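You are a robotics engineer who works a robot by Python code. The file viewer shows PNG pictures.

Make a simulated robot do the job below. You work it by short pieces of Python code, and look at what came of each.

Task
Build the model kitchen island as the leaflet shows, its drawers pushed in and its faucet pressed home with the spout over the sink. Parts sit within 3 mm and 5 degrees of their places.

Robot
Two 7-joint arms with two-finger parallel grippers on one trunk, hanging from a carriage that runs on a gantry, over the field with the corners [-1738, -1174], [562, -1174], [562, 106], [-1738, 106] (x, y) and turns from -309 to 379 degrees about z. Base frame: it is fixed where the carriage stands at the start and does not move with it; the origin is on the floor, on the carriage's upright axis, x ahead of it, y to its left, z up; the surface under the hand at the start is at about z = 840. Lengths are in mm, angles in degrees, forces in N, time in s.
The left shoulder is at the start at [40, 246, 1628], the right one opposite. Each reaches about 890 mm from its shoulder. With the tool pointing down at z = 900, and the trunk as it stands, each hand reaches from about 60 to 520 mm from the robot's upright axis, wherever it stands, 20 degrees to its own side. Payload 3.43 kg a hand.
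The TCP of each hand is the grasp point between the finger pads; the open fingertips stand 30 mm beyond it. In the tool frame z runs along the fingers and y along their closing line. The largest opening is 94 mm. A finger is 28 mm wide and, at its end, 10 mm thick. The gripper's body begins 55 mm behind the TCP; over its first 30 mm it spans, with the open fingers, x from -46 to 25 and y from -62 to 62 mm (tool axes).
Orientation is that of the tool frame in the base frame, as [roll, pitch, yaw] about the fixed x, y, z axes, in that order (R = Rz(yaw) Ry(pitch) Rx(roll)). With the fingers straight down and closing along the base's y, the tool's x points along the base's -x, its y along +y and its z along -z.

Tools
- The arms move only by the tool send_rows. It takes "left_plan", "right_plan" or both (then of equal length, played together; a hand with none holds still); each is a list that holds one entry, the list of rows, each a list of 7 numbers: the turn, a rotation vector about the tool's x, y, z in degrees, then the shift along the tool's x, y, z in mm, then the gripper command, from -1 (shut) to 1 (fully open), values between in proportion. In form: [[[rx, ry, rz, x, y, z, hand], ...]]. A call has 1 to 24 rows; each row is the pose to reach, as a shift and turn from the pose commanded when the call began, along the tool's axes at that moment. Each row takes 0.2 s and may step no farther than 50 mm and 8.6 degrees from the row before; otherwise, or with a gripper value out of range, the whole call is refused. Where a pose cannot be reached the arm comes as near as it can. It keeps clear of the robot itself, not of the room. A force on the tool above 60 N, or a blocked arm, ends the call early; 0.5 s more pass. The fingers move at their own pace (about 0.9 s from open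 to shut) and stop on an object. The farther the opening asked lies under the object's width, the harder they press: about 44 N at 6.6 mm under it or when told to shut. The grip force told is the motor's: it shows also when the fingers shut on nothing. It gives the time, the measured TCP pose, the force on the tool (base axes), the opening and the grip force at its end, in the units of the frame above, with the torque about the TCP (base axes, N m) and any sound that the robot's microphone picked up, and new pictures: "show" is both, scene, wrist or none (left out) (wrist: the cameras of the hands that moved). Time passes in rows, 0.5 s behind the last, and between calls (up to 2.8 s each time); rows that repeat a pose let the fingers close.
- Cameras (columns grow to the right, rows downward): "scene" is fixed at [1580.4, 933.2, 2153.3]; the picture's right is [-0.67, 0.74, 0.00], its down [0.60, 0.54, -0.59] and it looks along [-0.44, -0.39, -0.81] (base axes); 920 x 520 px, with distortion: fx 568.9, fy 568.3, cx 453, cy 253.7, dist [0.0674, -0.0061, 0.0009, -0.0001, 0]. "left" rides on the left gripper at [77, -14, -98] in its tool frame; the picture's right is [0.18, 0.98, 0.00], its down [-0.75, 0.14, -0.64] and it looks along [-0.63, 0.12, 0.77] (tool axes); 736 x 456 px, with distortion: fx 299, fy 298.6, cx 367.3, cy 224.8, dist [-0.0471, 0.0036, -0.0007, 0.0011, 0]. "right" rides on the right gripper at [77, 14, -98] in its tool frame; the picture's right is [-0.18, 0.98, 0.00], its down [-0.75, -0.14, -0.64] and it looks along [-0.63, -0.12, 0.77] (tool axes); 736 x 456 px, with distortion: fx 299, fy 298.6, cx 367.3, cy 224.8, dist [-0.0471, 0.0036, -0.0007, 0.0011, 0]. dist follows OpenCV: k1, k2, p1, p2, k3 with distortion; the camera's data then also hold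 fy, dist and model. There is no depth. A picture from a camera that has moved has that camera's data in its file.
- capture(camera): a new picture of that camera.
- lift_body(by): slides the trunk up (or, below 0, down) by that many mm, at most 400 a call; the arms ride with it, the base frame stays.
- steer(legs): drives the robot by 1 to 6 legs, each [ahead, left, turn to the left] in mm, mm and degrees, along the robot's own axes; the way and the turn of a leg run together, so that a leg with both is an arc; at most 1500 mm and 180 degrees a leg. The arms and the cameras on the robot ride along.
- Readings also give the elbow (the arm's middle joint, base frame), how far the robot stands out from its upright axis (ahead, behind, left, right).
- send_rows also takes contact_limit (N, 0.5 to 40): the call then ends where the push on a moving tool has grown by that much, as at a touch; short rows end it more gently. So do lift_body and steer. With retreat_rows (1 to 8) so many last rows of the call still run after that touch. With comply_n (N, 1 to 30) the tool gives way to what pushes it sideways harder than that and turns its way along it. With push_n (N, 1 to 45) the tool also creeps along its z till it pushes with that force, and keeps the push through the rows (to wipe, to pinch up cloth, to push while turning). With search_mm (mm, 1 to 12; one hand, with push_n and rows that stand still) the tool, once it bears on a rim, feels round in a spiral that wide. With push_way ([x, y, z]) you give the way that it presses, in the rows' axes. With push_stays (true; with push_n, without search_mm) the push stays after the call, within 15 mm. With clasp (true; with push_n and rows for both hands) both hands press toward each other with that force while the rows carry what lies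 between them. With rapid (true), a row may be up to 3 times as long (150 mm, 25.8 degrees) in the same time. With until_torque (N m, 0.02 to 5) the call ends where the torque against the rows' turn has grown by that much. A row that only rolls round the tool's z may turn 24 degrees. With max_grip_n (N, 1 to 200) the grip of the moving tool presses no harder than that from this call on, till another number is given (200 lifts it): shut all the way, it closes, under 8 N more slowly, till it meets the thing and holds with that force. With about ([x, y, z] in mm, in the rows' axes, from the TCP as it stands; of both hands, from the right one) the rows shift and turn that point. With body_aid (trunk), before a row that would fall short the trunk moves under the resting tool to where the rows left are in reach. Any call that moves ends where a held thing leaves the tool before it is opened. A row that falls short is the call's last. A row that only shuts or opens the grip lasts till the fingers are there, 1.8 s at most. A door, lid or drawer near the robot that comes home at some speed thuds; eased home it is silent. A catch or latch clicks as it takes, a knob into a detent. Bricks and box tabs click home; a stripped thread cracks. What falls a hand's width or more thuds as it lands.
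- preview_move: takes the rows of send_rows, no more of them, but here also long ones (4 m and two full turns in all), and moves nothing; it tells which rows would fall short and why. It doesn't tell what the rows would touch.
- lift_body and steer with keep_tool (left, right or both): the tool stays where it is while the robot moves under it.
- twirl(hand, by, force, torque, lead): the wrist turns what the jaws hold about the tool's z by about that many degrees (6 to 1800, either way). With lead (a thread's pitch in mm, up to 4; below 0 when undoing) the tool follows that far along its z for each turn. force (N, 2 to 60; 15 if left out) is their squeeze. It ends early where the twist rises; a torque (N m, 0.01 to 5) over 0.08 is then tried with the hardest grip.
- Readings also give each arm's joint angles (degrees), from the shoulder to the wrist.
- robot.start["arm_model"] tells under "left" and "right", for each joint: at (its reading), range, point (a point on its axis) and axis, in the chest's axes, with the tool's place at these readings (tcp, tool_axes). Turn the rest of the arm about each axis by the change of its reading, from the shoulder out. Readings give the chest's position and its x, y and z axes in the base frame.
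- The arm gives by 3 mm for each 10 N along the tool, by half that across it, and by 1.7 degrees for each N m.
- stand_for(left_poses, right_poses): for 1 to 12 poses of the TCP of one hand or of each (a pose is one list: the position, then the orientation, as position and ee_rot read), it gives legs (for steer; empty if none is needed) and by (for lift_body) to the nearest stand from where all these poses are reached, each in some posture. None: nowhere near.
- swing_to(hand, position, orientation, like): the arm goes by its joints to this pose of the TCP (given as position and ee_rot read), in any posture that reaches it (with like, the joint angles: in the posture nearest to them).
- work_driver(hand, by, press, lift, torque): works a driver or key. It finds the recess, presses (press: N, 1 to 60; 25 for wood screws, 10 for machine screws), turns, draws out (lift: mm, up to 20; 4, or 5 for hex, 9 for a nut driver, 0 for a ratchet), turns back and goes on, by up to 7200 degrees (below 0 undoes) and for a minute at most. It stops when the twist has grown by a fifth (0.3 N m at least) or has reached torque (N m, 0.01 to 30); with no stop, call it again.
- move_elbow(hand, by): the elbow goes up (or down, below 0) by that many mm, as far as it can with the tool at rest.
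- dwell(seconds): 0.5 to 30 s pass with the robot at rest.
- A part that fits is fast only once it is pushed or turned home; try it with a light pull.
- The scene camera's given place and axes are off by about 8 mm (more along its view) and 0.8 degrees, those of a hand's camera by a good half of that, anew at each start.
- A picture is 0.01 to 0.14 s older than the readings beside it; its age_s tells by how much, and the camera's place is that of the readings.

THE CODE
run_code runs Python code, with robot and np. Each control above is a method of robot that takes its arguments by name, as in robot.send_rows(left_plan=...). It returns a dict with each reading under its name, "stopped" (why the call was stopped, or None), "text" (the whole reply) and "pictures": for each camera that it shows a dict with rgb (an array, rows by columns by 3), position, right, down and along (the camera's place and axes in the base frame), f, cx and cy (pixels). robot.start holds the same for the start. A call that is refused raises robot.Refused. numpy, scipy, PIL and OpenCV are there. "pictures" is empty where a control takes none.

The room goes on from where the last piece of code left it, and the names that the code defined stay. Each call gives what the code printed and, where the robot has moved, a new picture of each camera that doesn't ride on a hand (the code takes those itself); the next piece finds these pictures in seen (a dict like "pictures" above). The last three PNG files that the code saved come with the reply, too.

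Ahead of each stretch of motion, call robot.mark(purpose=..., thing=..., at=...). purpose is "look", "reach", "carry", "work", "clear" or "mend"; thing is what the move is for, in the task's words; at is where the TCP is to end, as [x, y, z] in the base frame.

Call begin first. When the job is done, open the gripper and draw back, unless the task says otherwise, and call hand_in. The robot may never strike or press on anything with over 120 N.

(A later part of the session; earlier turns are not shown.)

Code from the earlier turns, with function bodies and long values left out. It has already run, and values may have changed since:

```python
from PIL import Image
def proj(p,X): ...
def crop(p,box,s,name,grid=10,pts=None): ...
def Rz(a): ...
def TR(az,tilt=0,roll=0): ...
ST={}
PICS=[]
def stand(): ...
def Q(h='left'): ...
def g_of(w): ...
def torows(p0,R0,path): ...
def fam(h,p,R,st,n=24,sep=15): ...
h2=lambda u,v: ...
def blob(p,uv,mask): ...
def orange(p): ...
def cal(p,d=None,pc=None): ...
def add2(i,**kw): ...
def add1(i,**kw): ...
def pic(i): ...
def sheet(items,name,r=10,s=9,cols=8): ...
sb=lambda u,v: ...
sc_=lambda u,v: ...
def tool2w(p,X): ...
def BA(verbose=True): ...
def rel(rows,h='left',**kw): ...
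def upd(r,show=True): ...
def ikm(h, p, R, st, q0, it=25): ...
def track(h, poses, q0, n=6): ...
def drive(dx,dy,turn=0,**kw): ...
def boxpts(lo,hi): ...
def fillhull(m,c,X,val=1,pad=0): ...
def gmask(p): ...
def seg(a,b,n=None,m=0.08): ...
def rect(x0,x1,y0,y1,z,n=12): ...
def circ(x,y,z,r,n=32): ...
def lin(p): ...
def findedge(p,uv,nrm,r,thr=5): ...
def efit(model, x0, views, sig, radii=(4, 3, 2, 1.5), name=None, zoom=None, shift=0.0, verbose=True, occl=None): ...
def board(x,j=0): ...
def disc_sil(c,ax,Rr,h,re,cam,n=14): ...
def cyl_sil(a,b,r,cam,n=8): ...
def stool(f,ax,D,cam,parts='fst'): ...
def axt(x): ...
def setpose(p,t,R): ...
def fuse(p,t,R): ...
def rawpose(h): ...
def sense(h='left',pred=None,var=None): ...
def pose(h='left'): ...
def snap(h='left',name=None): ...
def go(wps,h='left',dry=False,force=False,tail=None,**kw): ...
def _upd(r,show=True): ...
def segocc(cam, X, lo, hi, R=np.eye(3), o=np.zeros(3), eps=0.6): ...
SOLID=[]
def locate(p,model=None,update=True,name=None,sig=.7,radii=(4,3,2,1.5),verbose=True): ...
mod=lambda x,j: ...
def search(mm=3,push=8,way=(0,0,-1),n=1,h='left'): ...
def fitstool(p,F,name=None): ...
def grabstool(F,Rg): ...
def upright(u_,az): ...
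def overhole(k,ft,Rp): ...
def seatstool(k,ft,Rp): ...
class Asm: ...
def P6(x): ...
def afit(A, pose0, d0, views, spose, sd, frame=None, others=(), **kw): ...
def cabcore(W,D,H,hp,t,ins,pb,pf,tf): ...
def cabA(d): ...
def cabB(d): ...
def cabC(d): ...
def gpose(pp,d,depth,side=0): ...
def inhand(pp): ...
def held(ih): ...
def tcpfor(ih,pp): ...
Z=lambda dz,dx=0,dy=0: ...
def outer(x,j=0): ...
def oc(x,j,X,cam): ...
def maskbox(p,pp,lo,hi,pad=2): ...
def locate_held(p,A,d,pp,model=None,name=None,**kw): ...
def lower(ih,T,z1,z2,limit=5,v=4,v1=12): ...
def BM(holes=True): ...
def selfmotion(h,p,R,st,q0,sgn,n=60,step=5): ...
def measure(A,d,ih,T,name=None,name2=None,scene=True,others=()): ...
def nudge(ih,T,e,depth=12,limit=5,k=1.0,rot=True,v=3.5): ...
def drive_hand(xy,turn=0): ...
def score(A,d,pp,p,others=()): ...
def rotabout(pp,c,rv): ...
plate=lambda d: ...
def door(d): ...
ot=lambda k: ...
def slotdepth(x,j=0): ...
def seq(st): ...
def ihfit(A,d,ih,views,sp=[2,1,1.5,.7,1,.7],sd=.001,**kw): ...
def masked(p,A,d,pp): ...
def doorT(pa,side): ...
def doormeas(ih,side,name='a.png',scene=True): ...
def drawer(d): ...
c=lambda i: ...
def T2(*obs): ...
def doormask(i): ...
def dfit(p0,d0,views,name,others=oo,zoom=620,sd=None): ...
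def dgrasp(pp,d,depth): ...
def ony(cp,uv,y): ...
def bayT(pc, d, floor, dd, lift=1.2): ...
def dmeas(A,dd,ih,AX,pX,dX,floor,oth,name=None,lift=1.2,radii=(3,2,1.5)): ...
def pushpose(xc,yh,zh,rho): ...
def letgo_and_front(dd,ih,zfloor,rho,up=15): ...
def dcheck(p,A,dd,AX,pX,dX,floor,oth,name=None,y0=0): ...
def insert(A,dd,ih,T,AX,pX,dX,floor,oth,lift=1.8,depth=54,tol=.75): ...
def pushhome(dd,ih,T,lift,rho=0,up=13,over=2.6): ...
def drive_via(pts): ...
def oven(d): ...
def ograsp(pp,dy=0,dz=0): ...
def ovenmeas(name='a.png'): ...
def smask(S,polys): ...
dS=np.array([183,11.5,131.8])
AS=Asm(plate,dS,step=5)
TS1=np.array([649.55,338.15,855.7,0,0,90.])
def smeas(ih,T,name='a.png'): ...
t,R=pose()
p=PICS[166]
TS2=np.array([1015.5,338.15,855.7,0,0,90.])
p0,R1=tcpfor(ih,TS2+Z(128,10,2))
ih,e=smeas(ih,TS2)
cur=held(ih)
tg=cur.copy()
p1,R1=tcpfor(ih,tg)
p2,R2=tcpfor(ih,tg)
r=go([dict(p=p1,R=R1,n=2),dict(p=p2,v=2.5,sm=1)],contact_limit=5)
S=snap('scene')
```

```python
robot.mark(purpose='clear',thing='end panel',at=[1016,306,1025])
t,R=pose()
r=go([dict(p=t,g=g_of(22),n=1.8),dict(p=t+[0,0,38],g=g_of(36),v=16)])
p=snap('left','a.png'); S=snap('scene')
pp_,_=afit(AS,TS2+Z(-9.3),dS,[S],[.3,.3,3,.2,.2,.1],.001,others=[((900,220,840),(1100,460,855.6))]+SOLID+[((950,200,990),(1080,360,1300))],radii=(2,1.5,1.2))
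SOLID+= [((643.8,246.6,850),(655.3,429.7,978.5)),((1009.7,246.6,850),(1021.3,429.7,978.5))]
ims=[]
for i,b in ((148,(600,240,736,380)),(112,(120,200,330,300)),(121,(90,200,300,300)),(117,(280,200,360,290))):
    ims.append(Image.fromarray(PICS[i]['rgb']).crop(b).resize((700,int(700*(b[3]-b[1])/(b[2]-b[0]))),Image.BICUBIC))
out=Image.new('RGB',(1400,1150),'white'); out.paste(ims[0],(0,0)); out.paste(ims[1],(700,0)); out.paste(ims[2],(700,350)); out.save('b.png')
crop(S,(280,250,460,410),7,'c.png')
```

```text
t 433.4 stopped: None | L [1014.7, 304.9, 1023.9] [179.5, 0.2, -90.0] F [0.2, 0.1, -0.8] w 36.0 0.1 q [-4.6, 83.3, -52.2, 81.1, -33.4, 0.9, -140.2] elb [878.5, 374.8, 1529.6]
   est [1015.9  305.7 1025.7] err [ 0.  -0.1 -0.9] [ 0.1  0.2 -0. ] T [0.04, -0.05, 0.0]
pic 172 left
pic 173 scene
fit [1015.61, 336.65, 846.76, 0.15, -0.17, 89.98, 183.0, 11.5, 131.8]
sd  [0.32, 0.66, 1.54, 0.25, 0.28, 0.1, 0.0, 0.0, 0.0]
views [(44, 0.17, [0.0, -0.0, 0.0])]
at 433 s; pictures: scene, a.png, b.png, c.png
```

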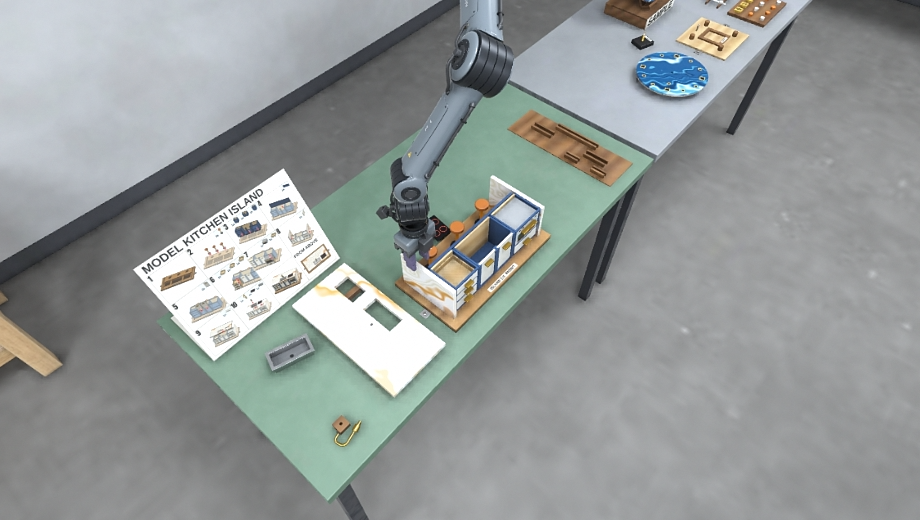

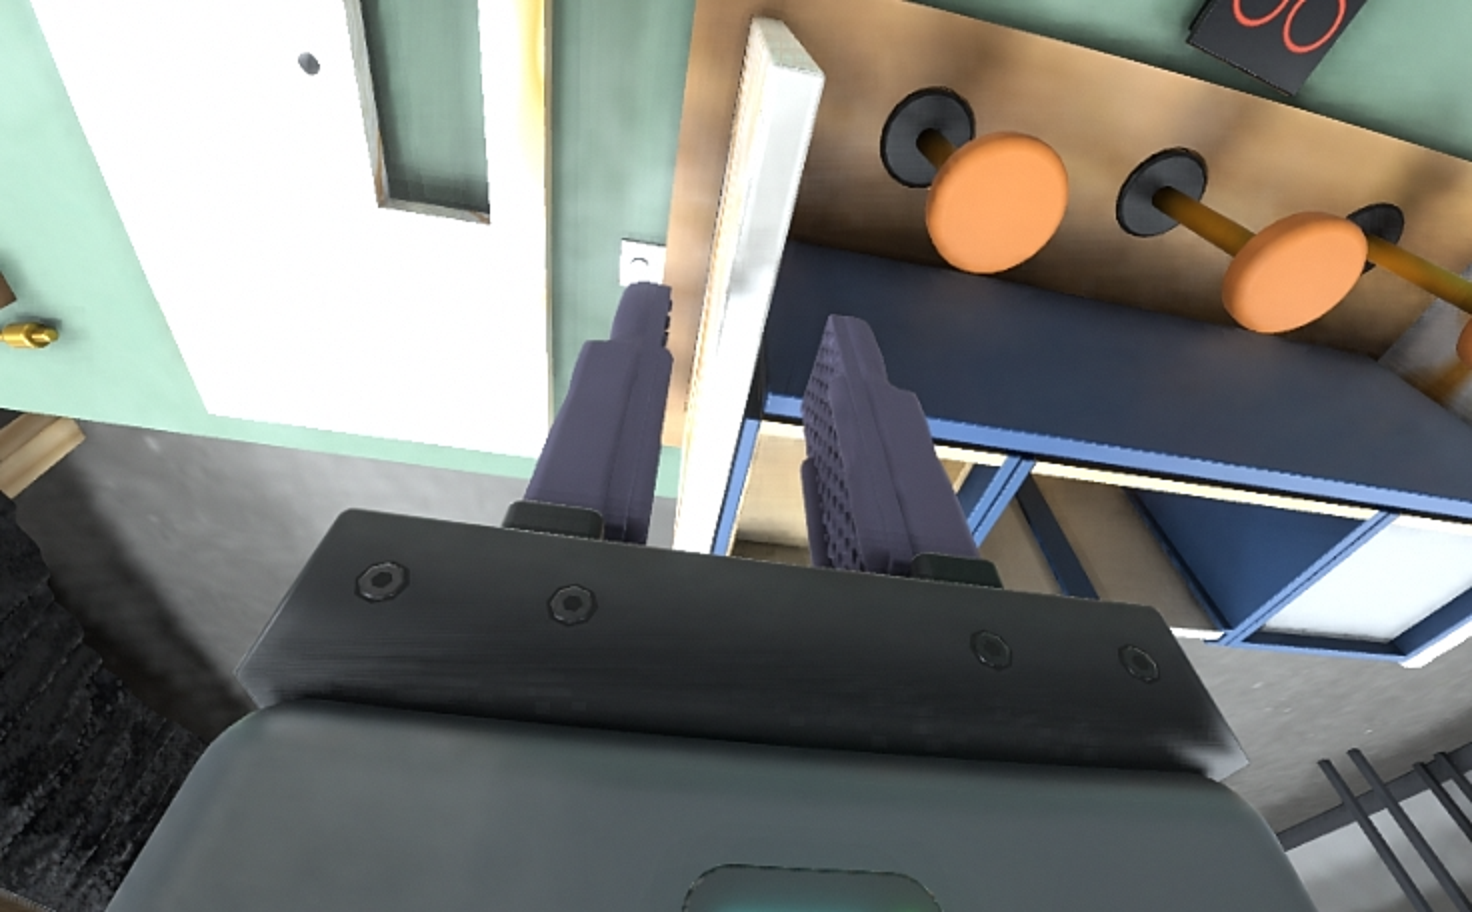

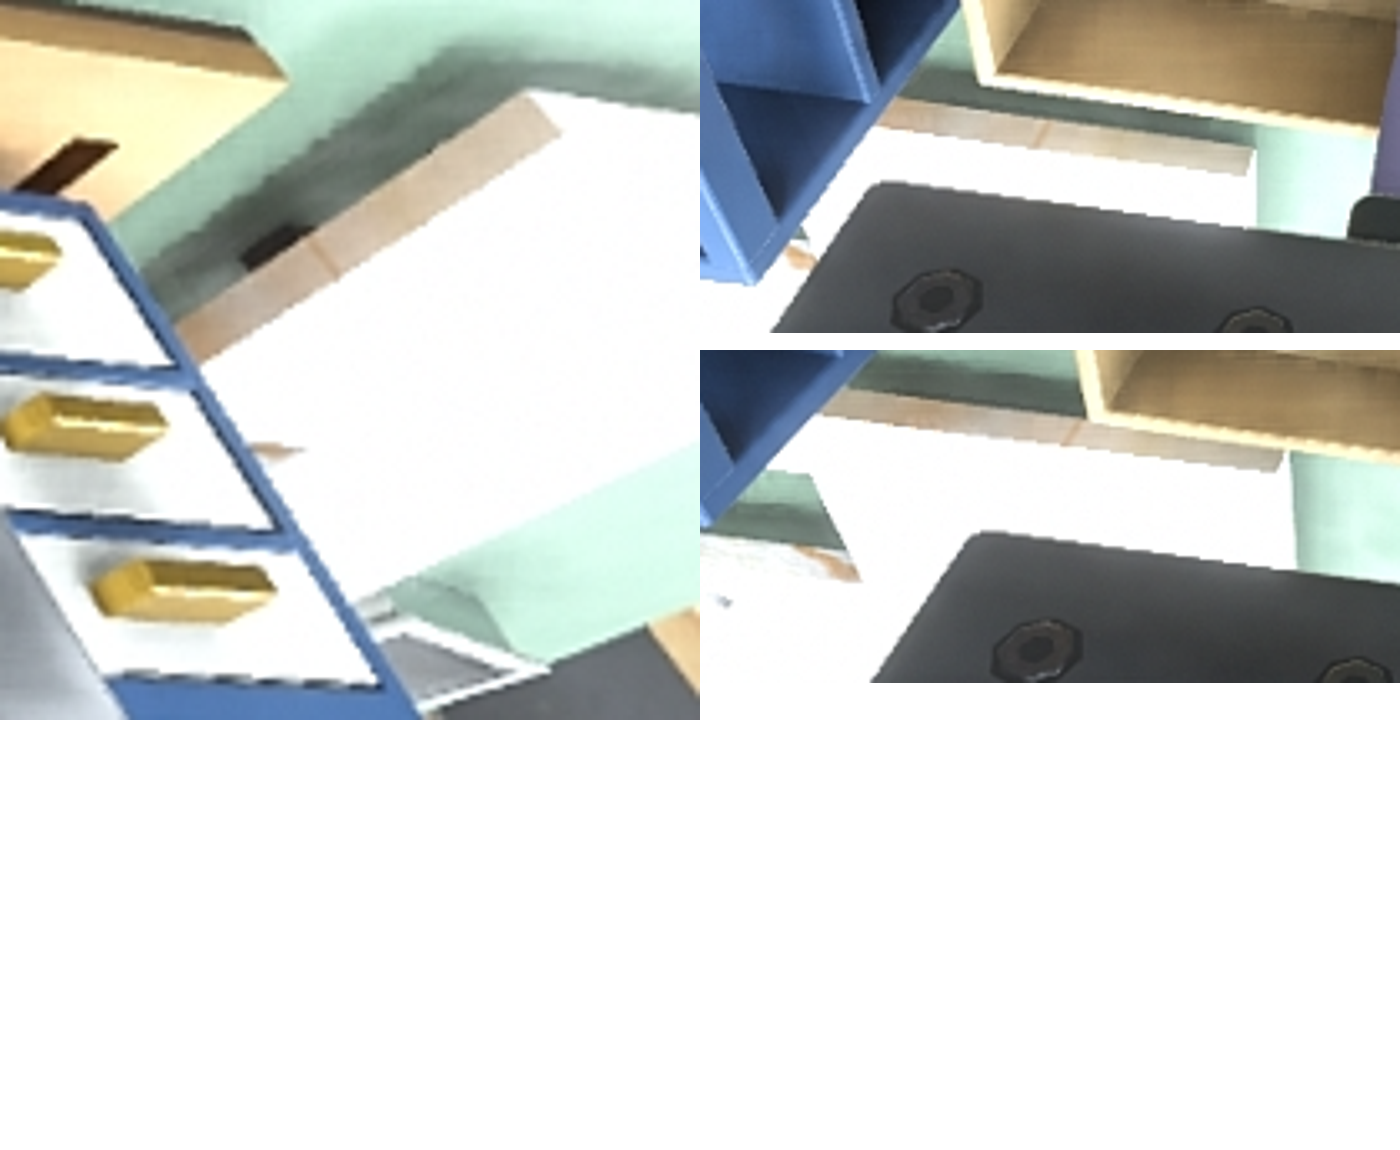

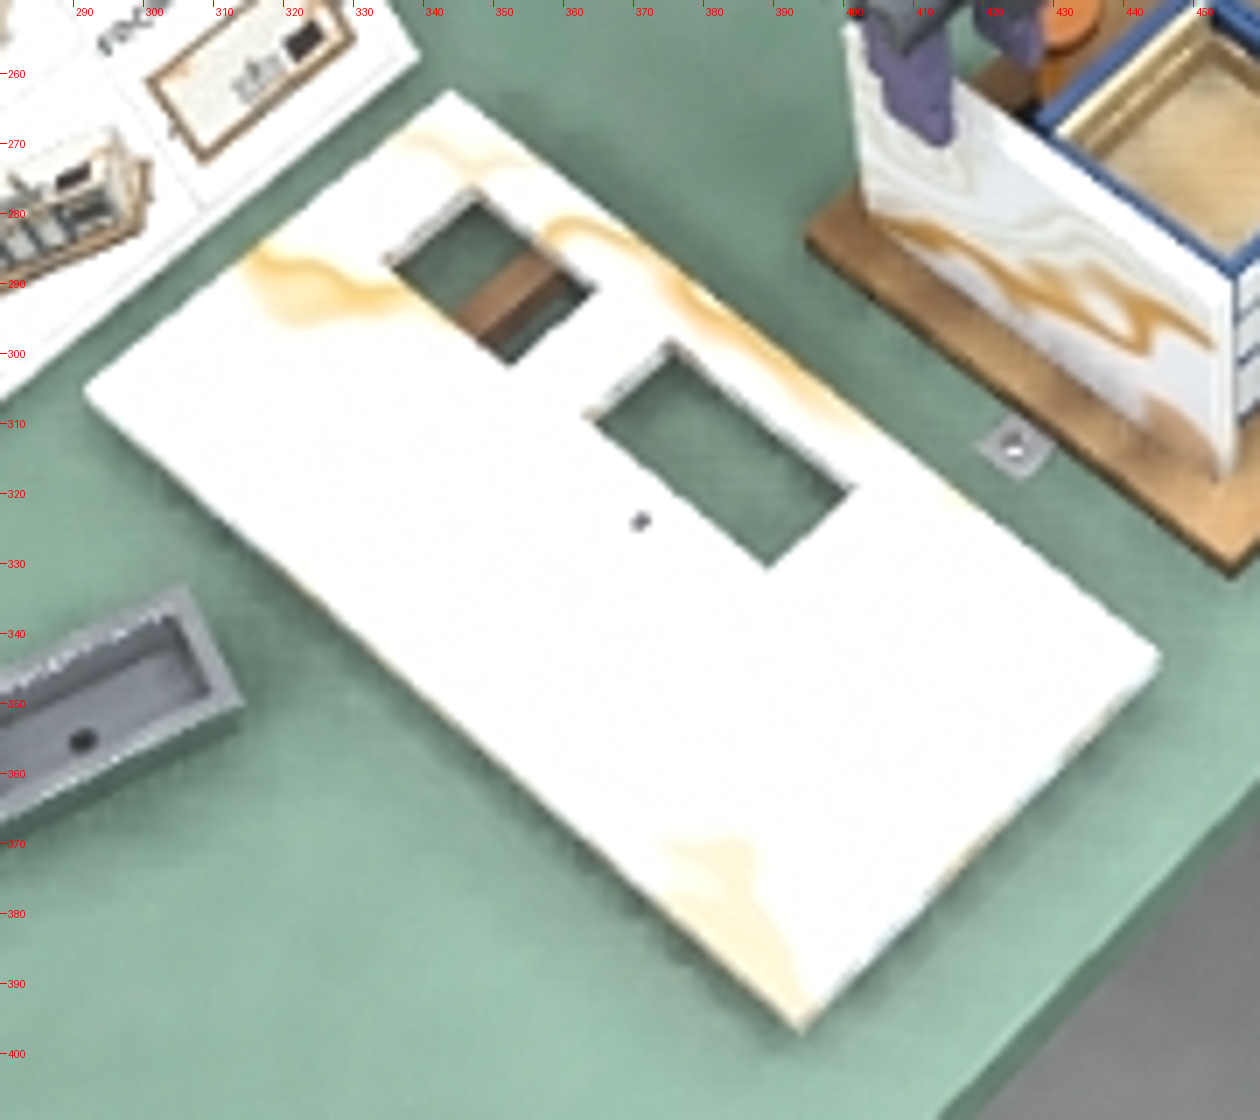

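```python
def ctop(d):
    L,D,T,hx0,hx1,hy0,hy1,sx0,sx1,sy0,sy1=d
    B=[(-L/2,hx0,-D/2,D/2),(hx0,hx1,-D/2,hy0),(hx0,hx1,hy1,D/2),(hx1,sx0,-D/2,D/2),(sx0,sx1,-D/2,sy0),(sx0,sx1,sy1,D/2),(sx1,L/2,-D/2,D/2)]
    return [((a,c,0),(b,e,T),1) for a,b,c,e in B]
dT=np.array([378,184,11.5,-149,-75.5,19,66,-39.5,61.5,23,67.6]); AT=Asm(ctop,dT,step=7)
def polymask(p,polys2x):
    return smask(p,[[(u/2,v/2) for u,v in pl] for pl in polys2x])
vs=[PICS[172],polymask(PICS[166],[[(700,0),(900,0),(900,400),(690,400)]]),PICS[79],PICS[92],PICS[148],PICS[173]]
pT,dT=afit(AT,[1185,275.5,858.4,0,0,90],dT,vs,[2,2,1,.05,.05,.5],[1.5,1.5,1]+[2]*8,others=[SOLID[8],SOLID[9]],radii=(3,2,1.5,1.2),shift=.7,name='a.png',zoom=600)
for i,p in enumerate(PICS[:12]):
    if 'tcp' in p: print(i,p['cam'],proj(cal(p),np.array([[1140,286,870.],[1140,163,870]])).round(0).tolist())
```

```text
fit [1185.59, 275.37, 858.05, -0.19, 0.05, 89.89, 380.39, 184.67, 11.33, -150.14, -75.87, 19.11, 66.86, -40.2, 59.73, 22.93, 69.28]
sd  [0.19, 0.22, 0.24, 0.07, 0.05, 0.04, 0.37, 0.2, 0.14, 0.32, 0.35, 0.23, 0.28, 0.34, 0.25, 0.11, 0.14]
views [(116, 0.17, [0.0, 2.2, 0.7]), (102, 0.19, [0.4, -0.0, -0.1]), (125, 0.18, [0.0, 0.2, -0.1]), (163, 0.17, [-0.2, -0.6, -1.7]), (48, 0.27, [-0.1, -0.0, 0.1]), (292, 0.36, [0.0, -0.0, 0.0])]
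0 left [[310.0, 379.0], [270.0, 376.0]]
1 right [[522.0, 372.0], [474.0, 376.0]]
2 left [[274.0, 251.0], [205.0, 241.0]]
3 right [[506.0, 207.0], [418.0, 220.0]]
4 left [[663.0, -1.0], [559.0, 87.0]]
5 right [[53169.0, -44708.0], [1483.0, -592.0]]
6 left [[412.0, -3534.0], [338.0, -212.0]]
7 left [[438.0, -678.0], [74.0, -1127.0]]
8 left [[774.0, -6306.0], [-80330.0, -175839.0]]
9 left [[229.0, 1007.0], [769.0, 909.0]]
11 left [[229.0, 1007.0], [769.0, 909.0]]
at 433 s; pictures: a.png
```

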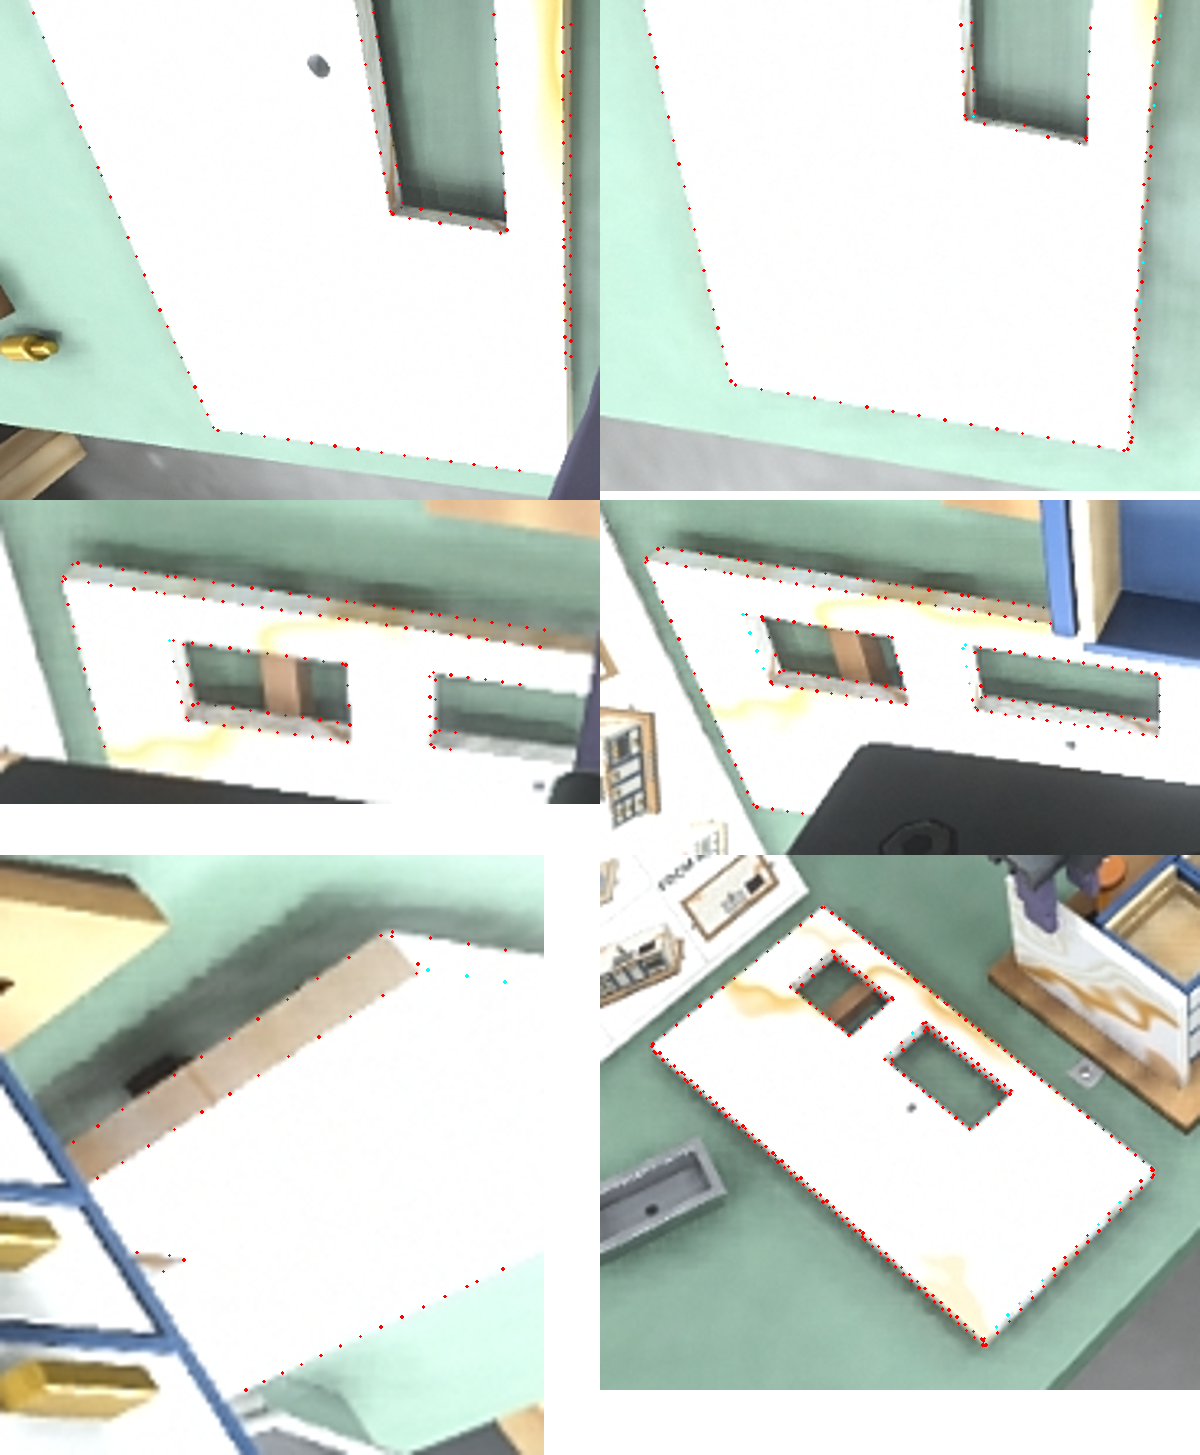

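```python
import inspect
print(pose(), stand())
```

```text
(array([1015.9,  305.7, 1025.7]), array([[-0., -1., -0.],
       [-1.,  0.,  0.],
       [-0.,  0., -1.]])) (427.5, 4.3, np.float64(-45.202572269756324), 1594.8)
at 433 s; pictures: none, as the robot has not moved
```

```python
from PIL import Image
p=snap('scene','a.png'); p2=snap('left','b.png')
print(len(PICS))
```

```text
pic 174 scene
pic 175 left
176
at 433 s; pictures: a.png, b.png
```

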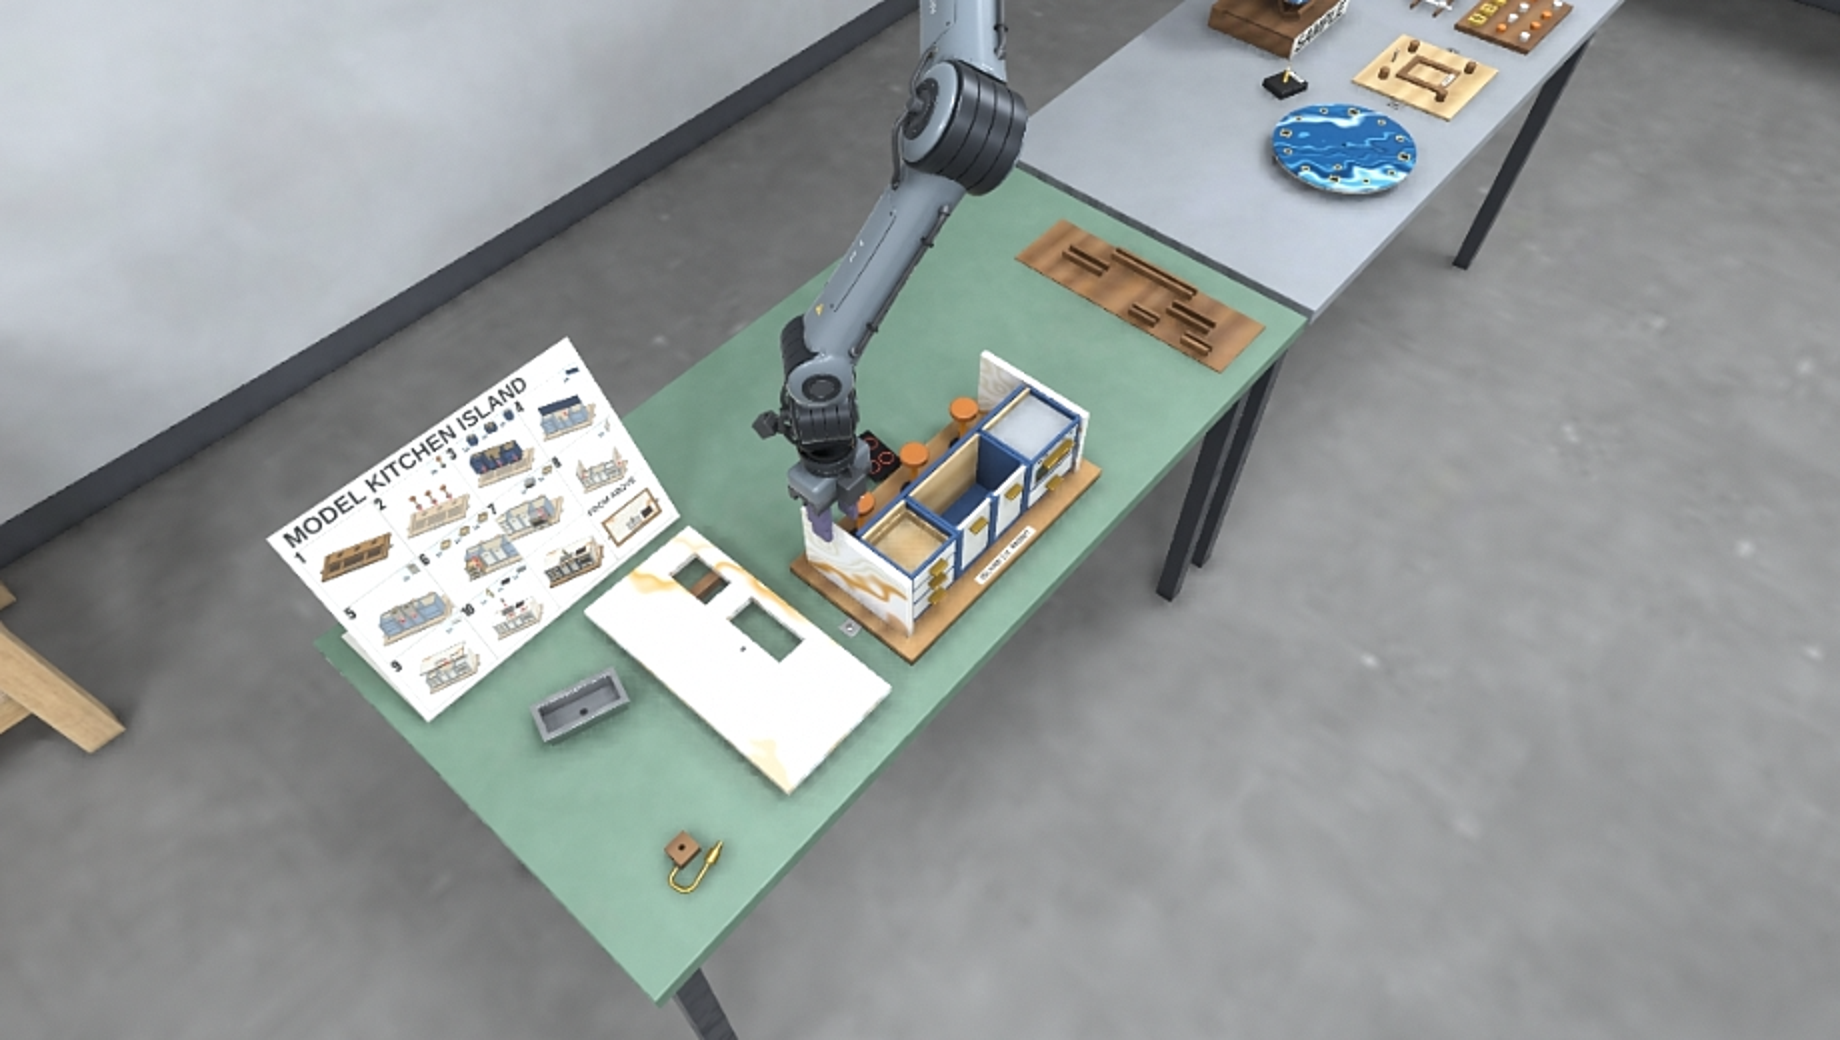

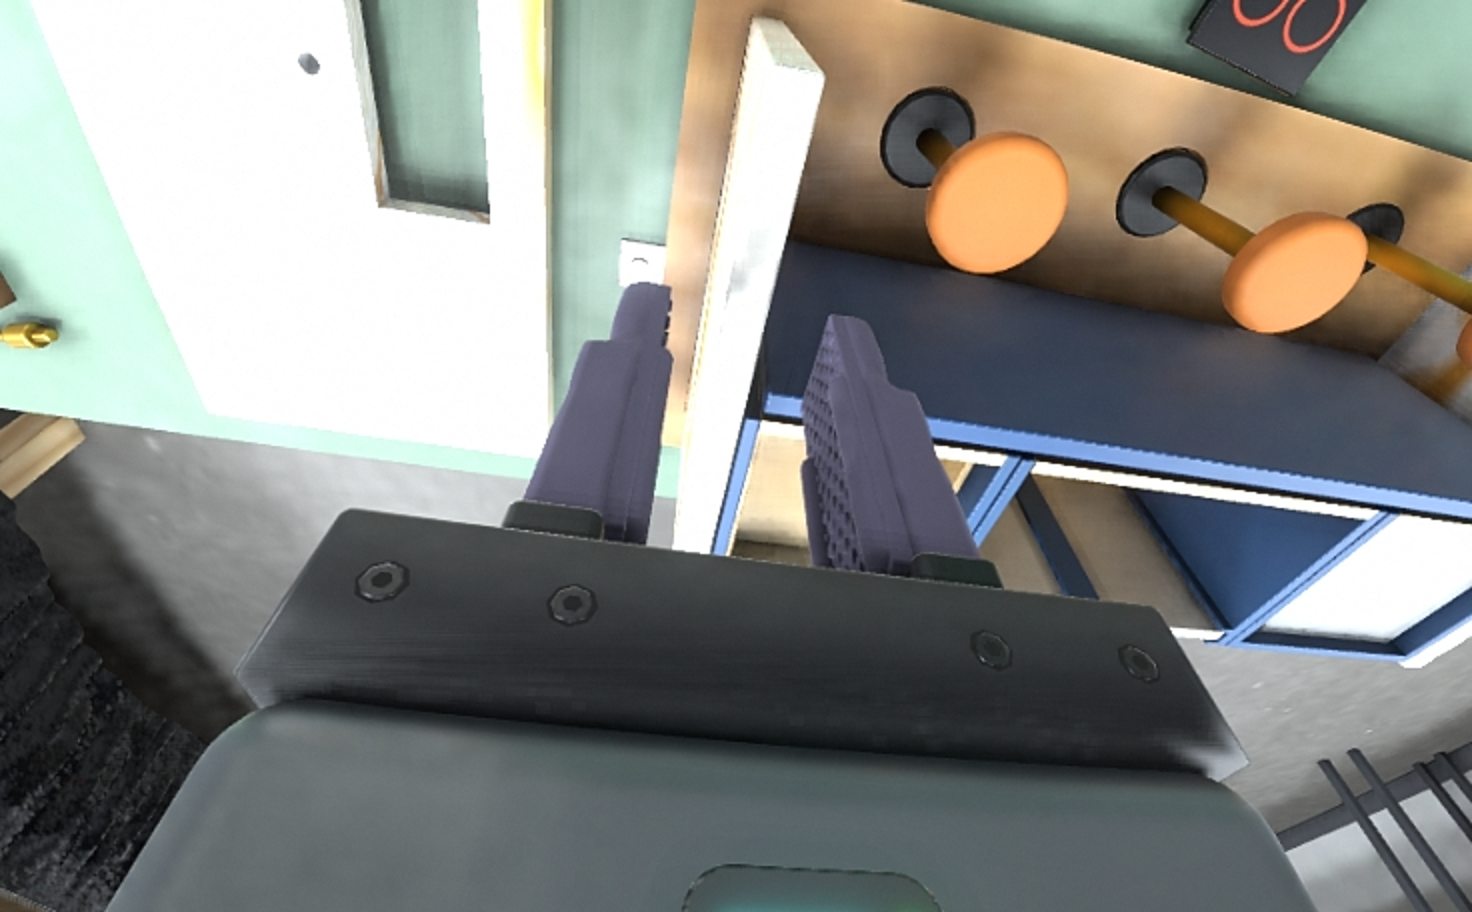

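```python
ids=[i for i in range(0,40) if PICS[i].get('cam')=='left']
W=Image.new('RGB',(368*5,228*((len(ids)+4)//5)))
from PIL import ImageDraw
for k,i in enumerate(ids):
    im=Image.fromarray(PICS[i]['rgb']).resize((368,228)); ImageDraw.Draw(im).text((4,4),str(i),fill=(255,0,0))
    W.paste(im,(368*(k%5),228*(k//5)))
W.save('a.png')
```

```text
at 433 s; pictures: a.png
```

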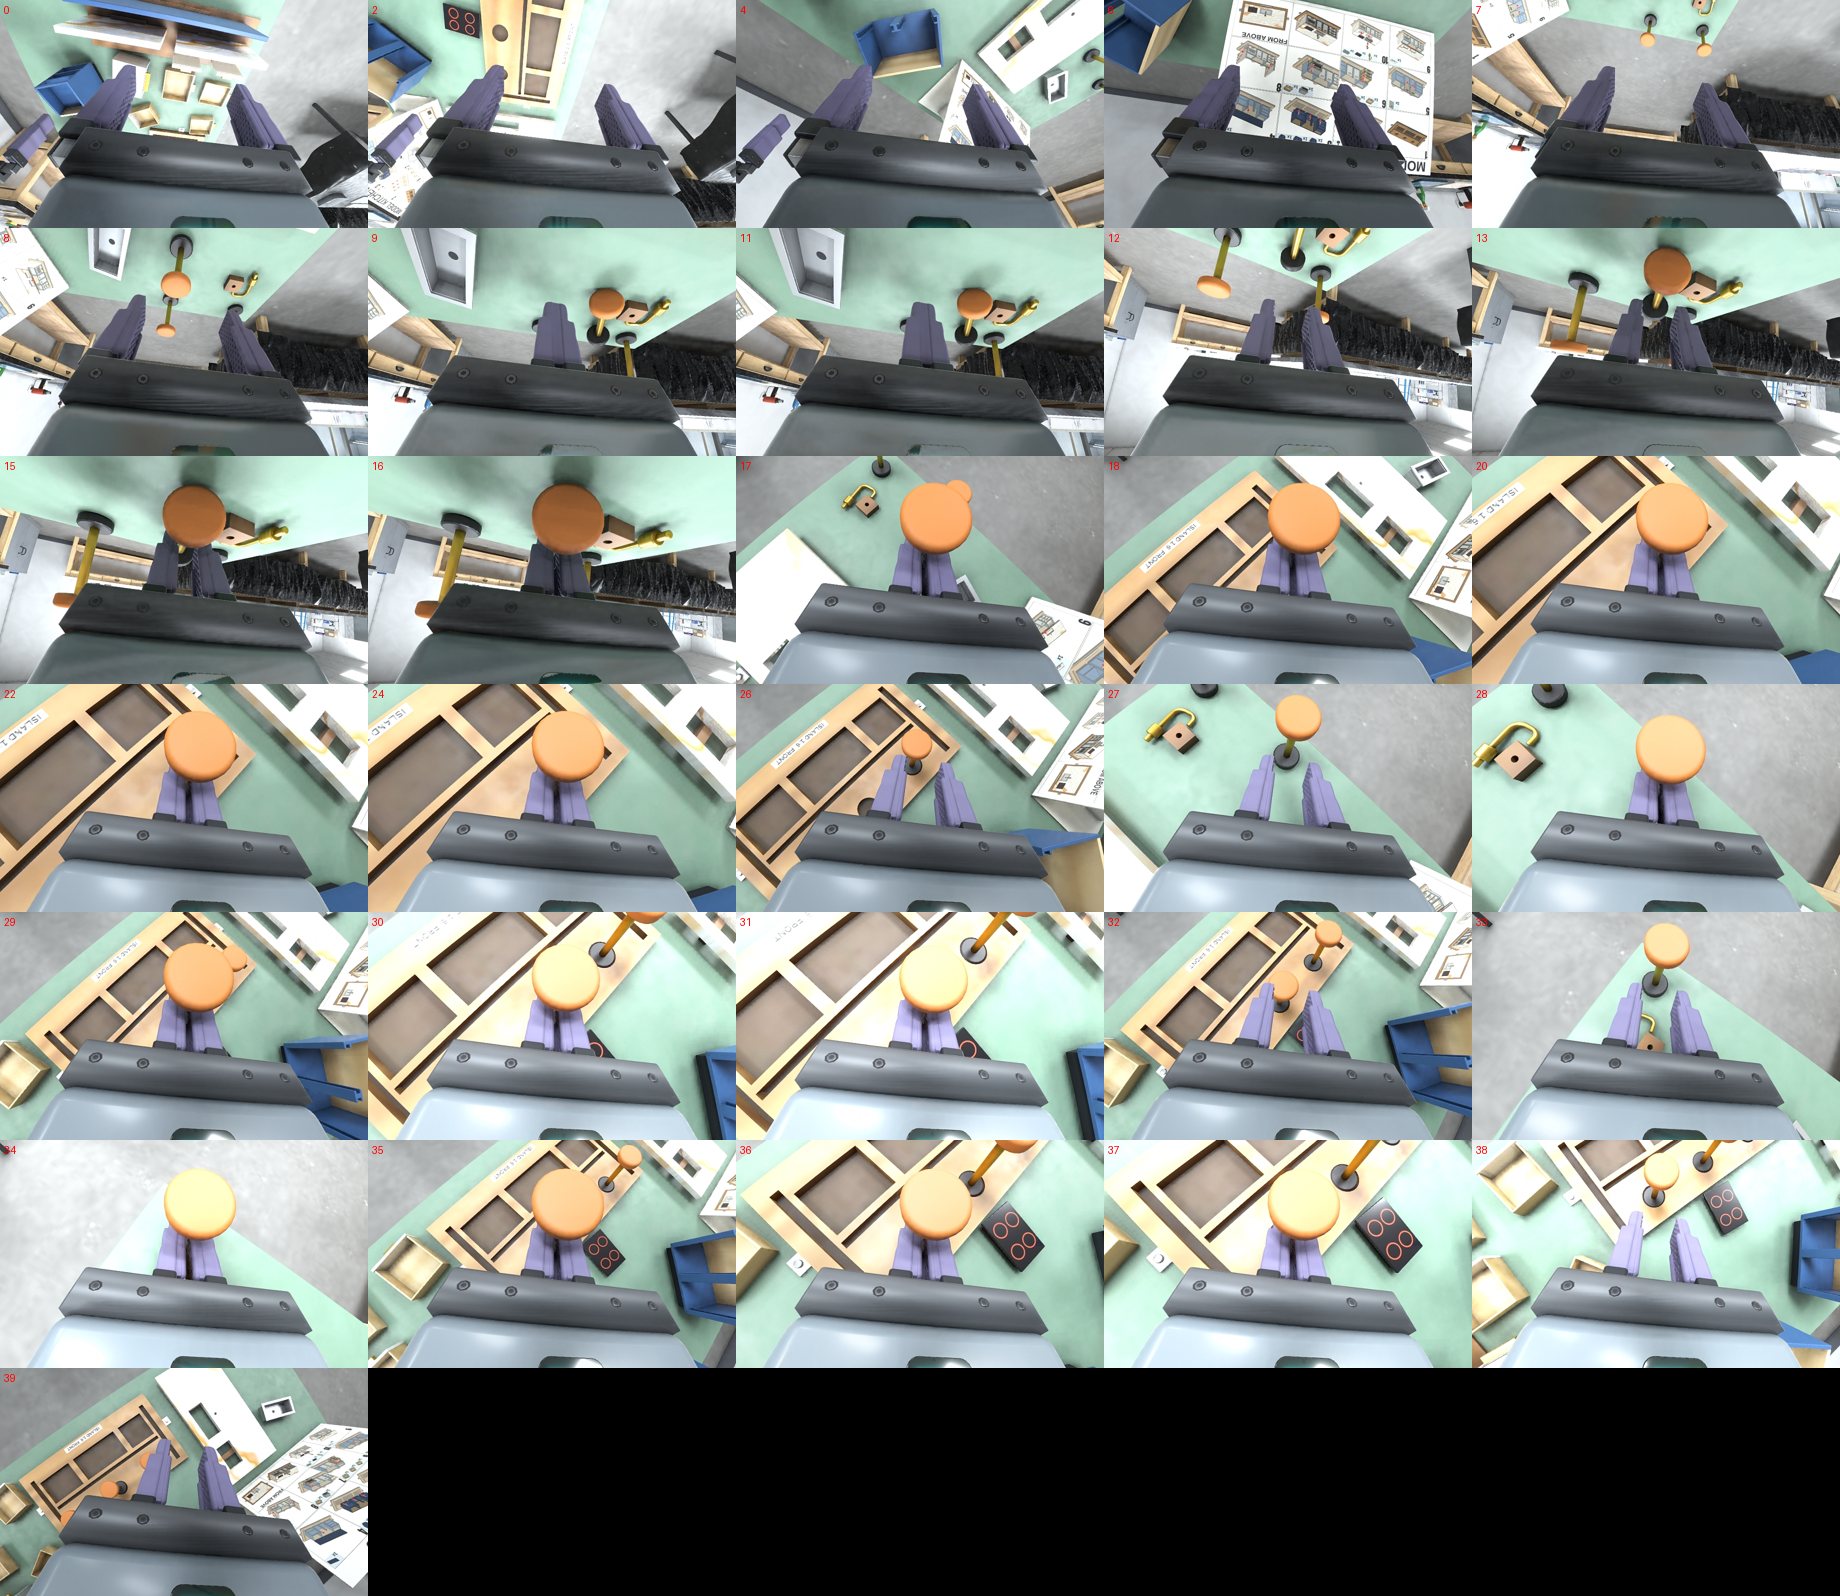

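```python
im=Image.fromarray(PICS[6]['rgb']).crop((240,0,680,180)).rotate(180).resize((440*4,180*4),Image.LANCZOS); im.save('a.png')
im=Image.fromarray(PICS[174]['rgb']).crop((190,230,350,365)).resize((160*9,135*9),Image.LANCZOS); im.save('b.png')
```

```text
at 433 s; pictures: a.png, b.png
```

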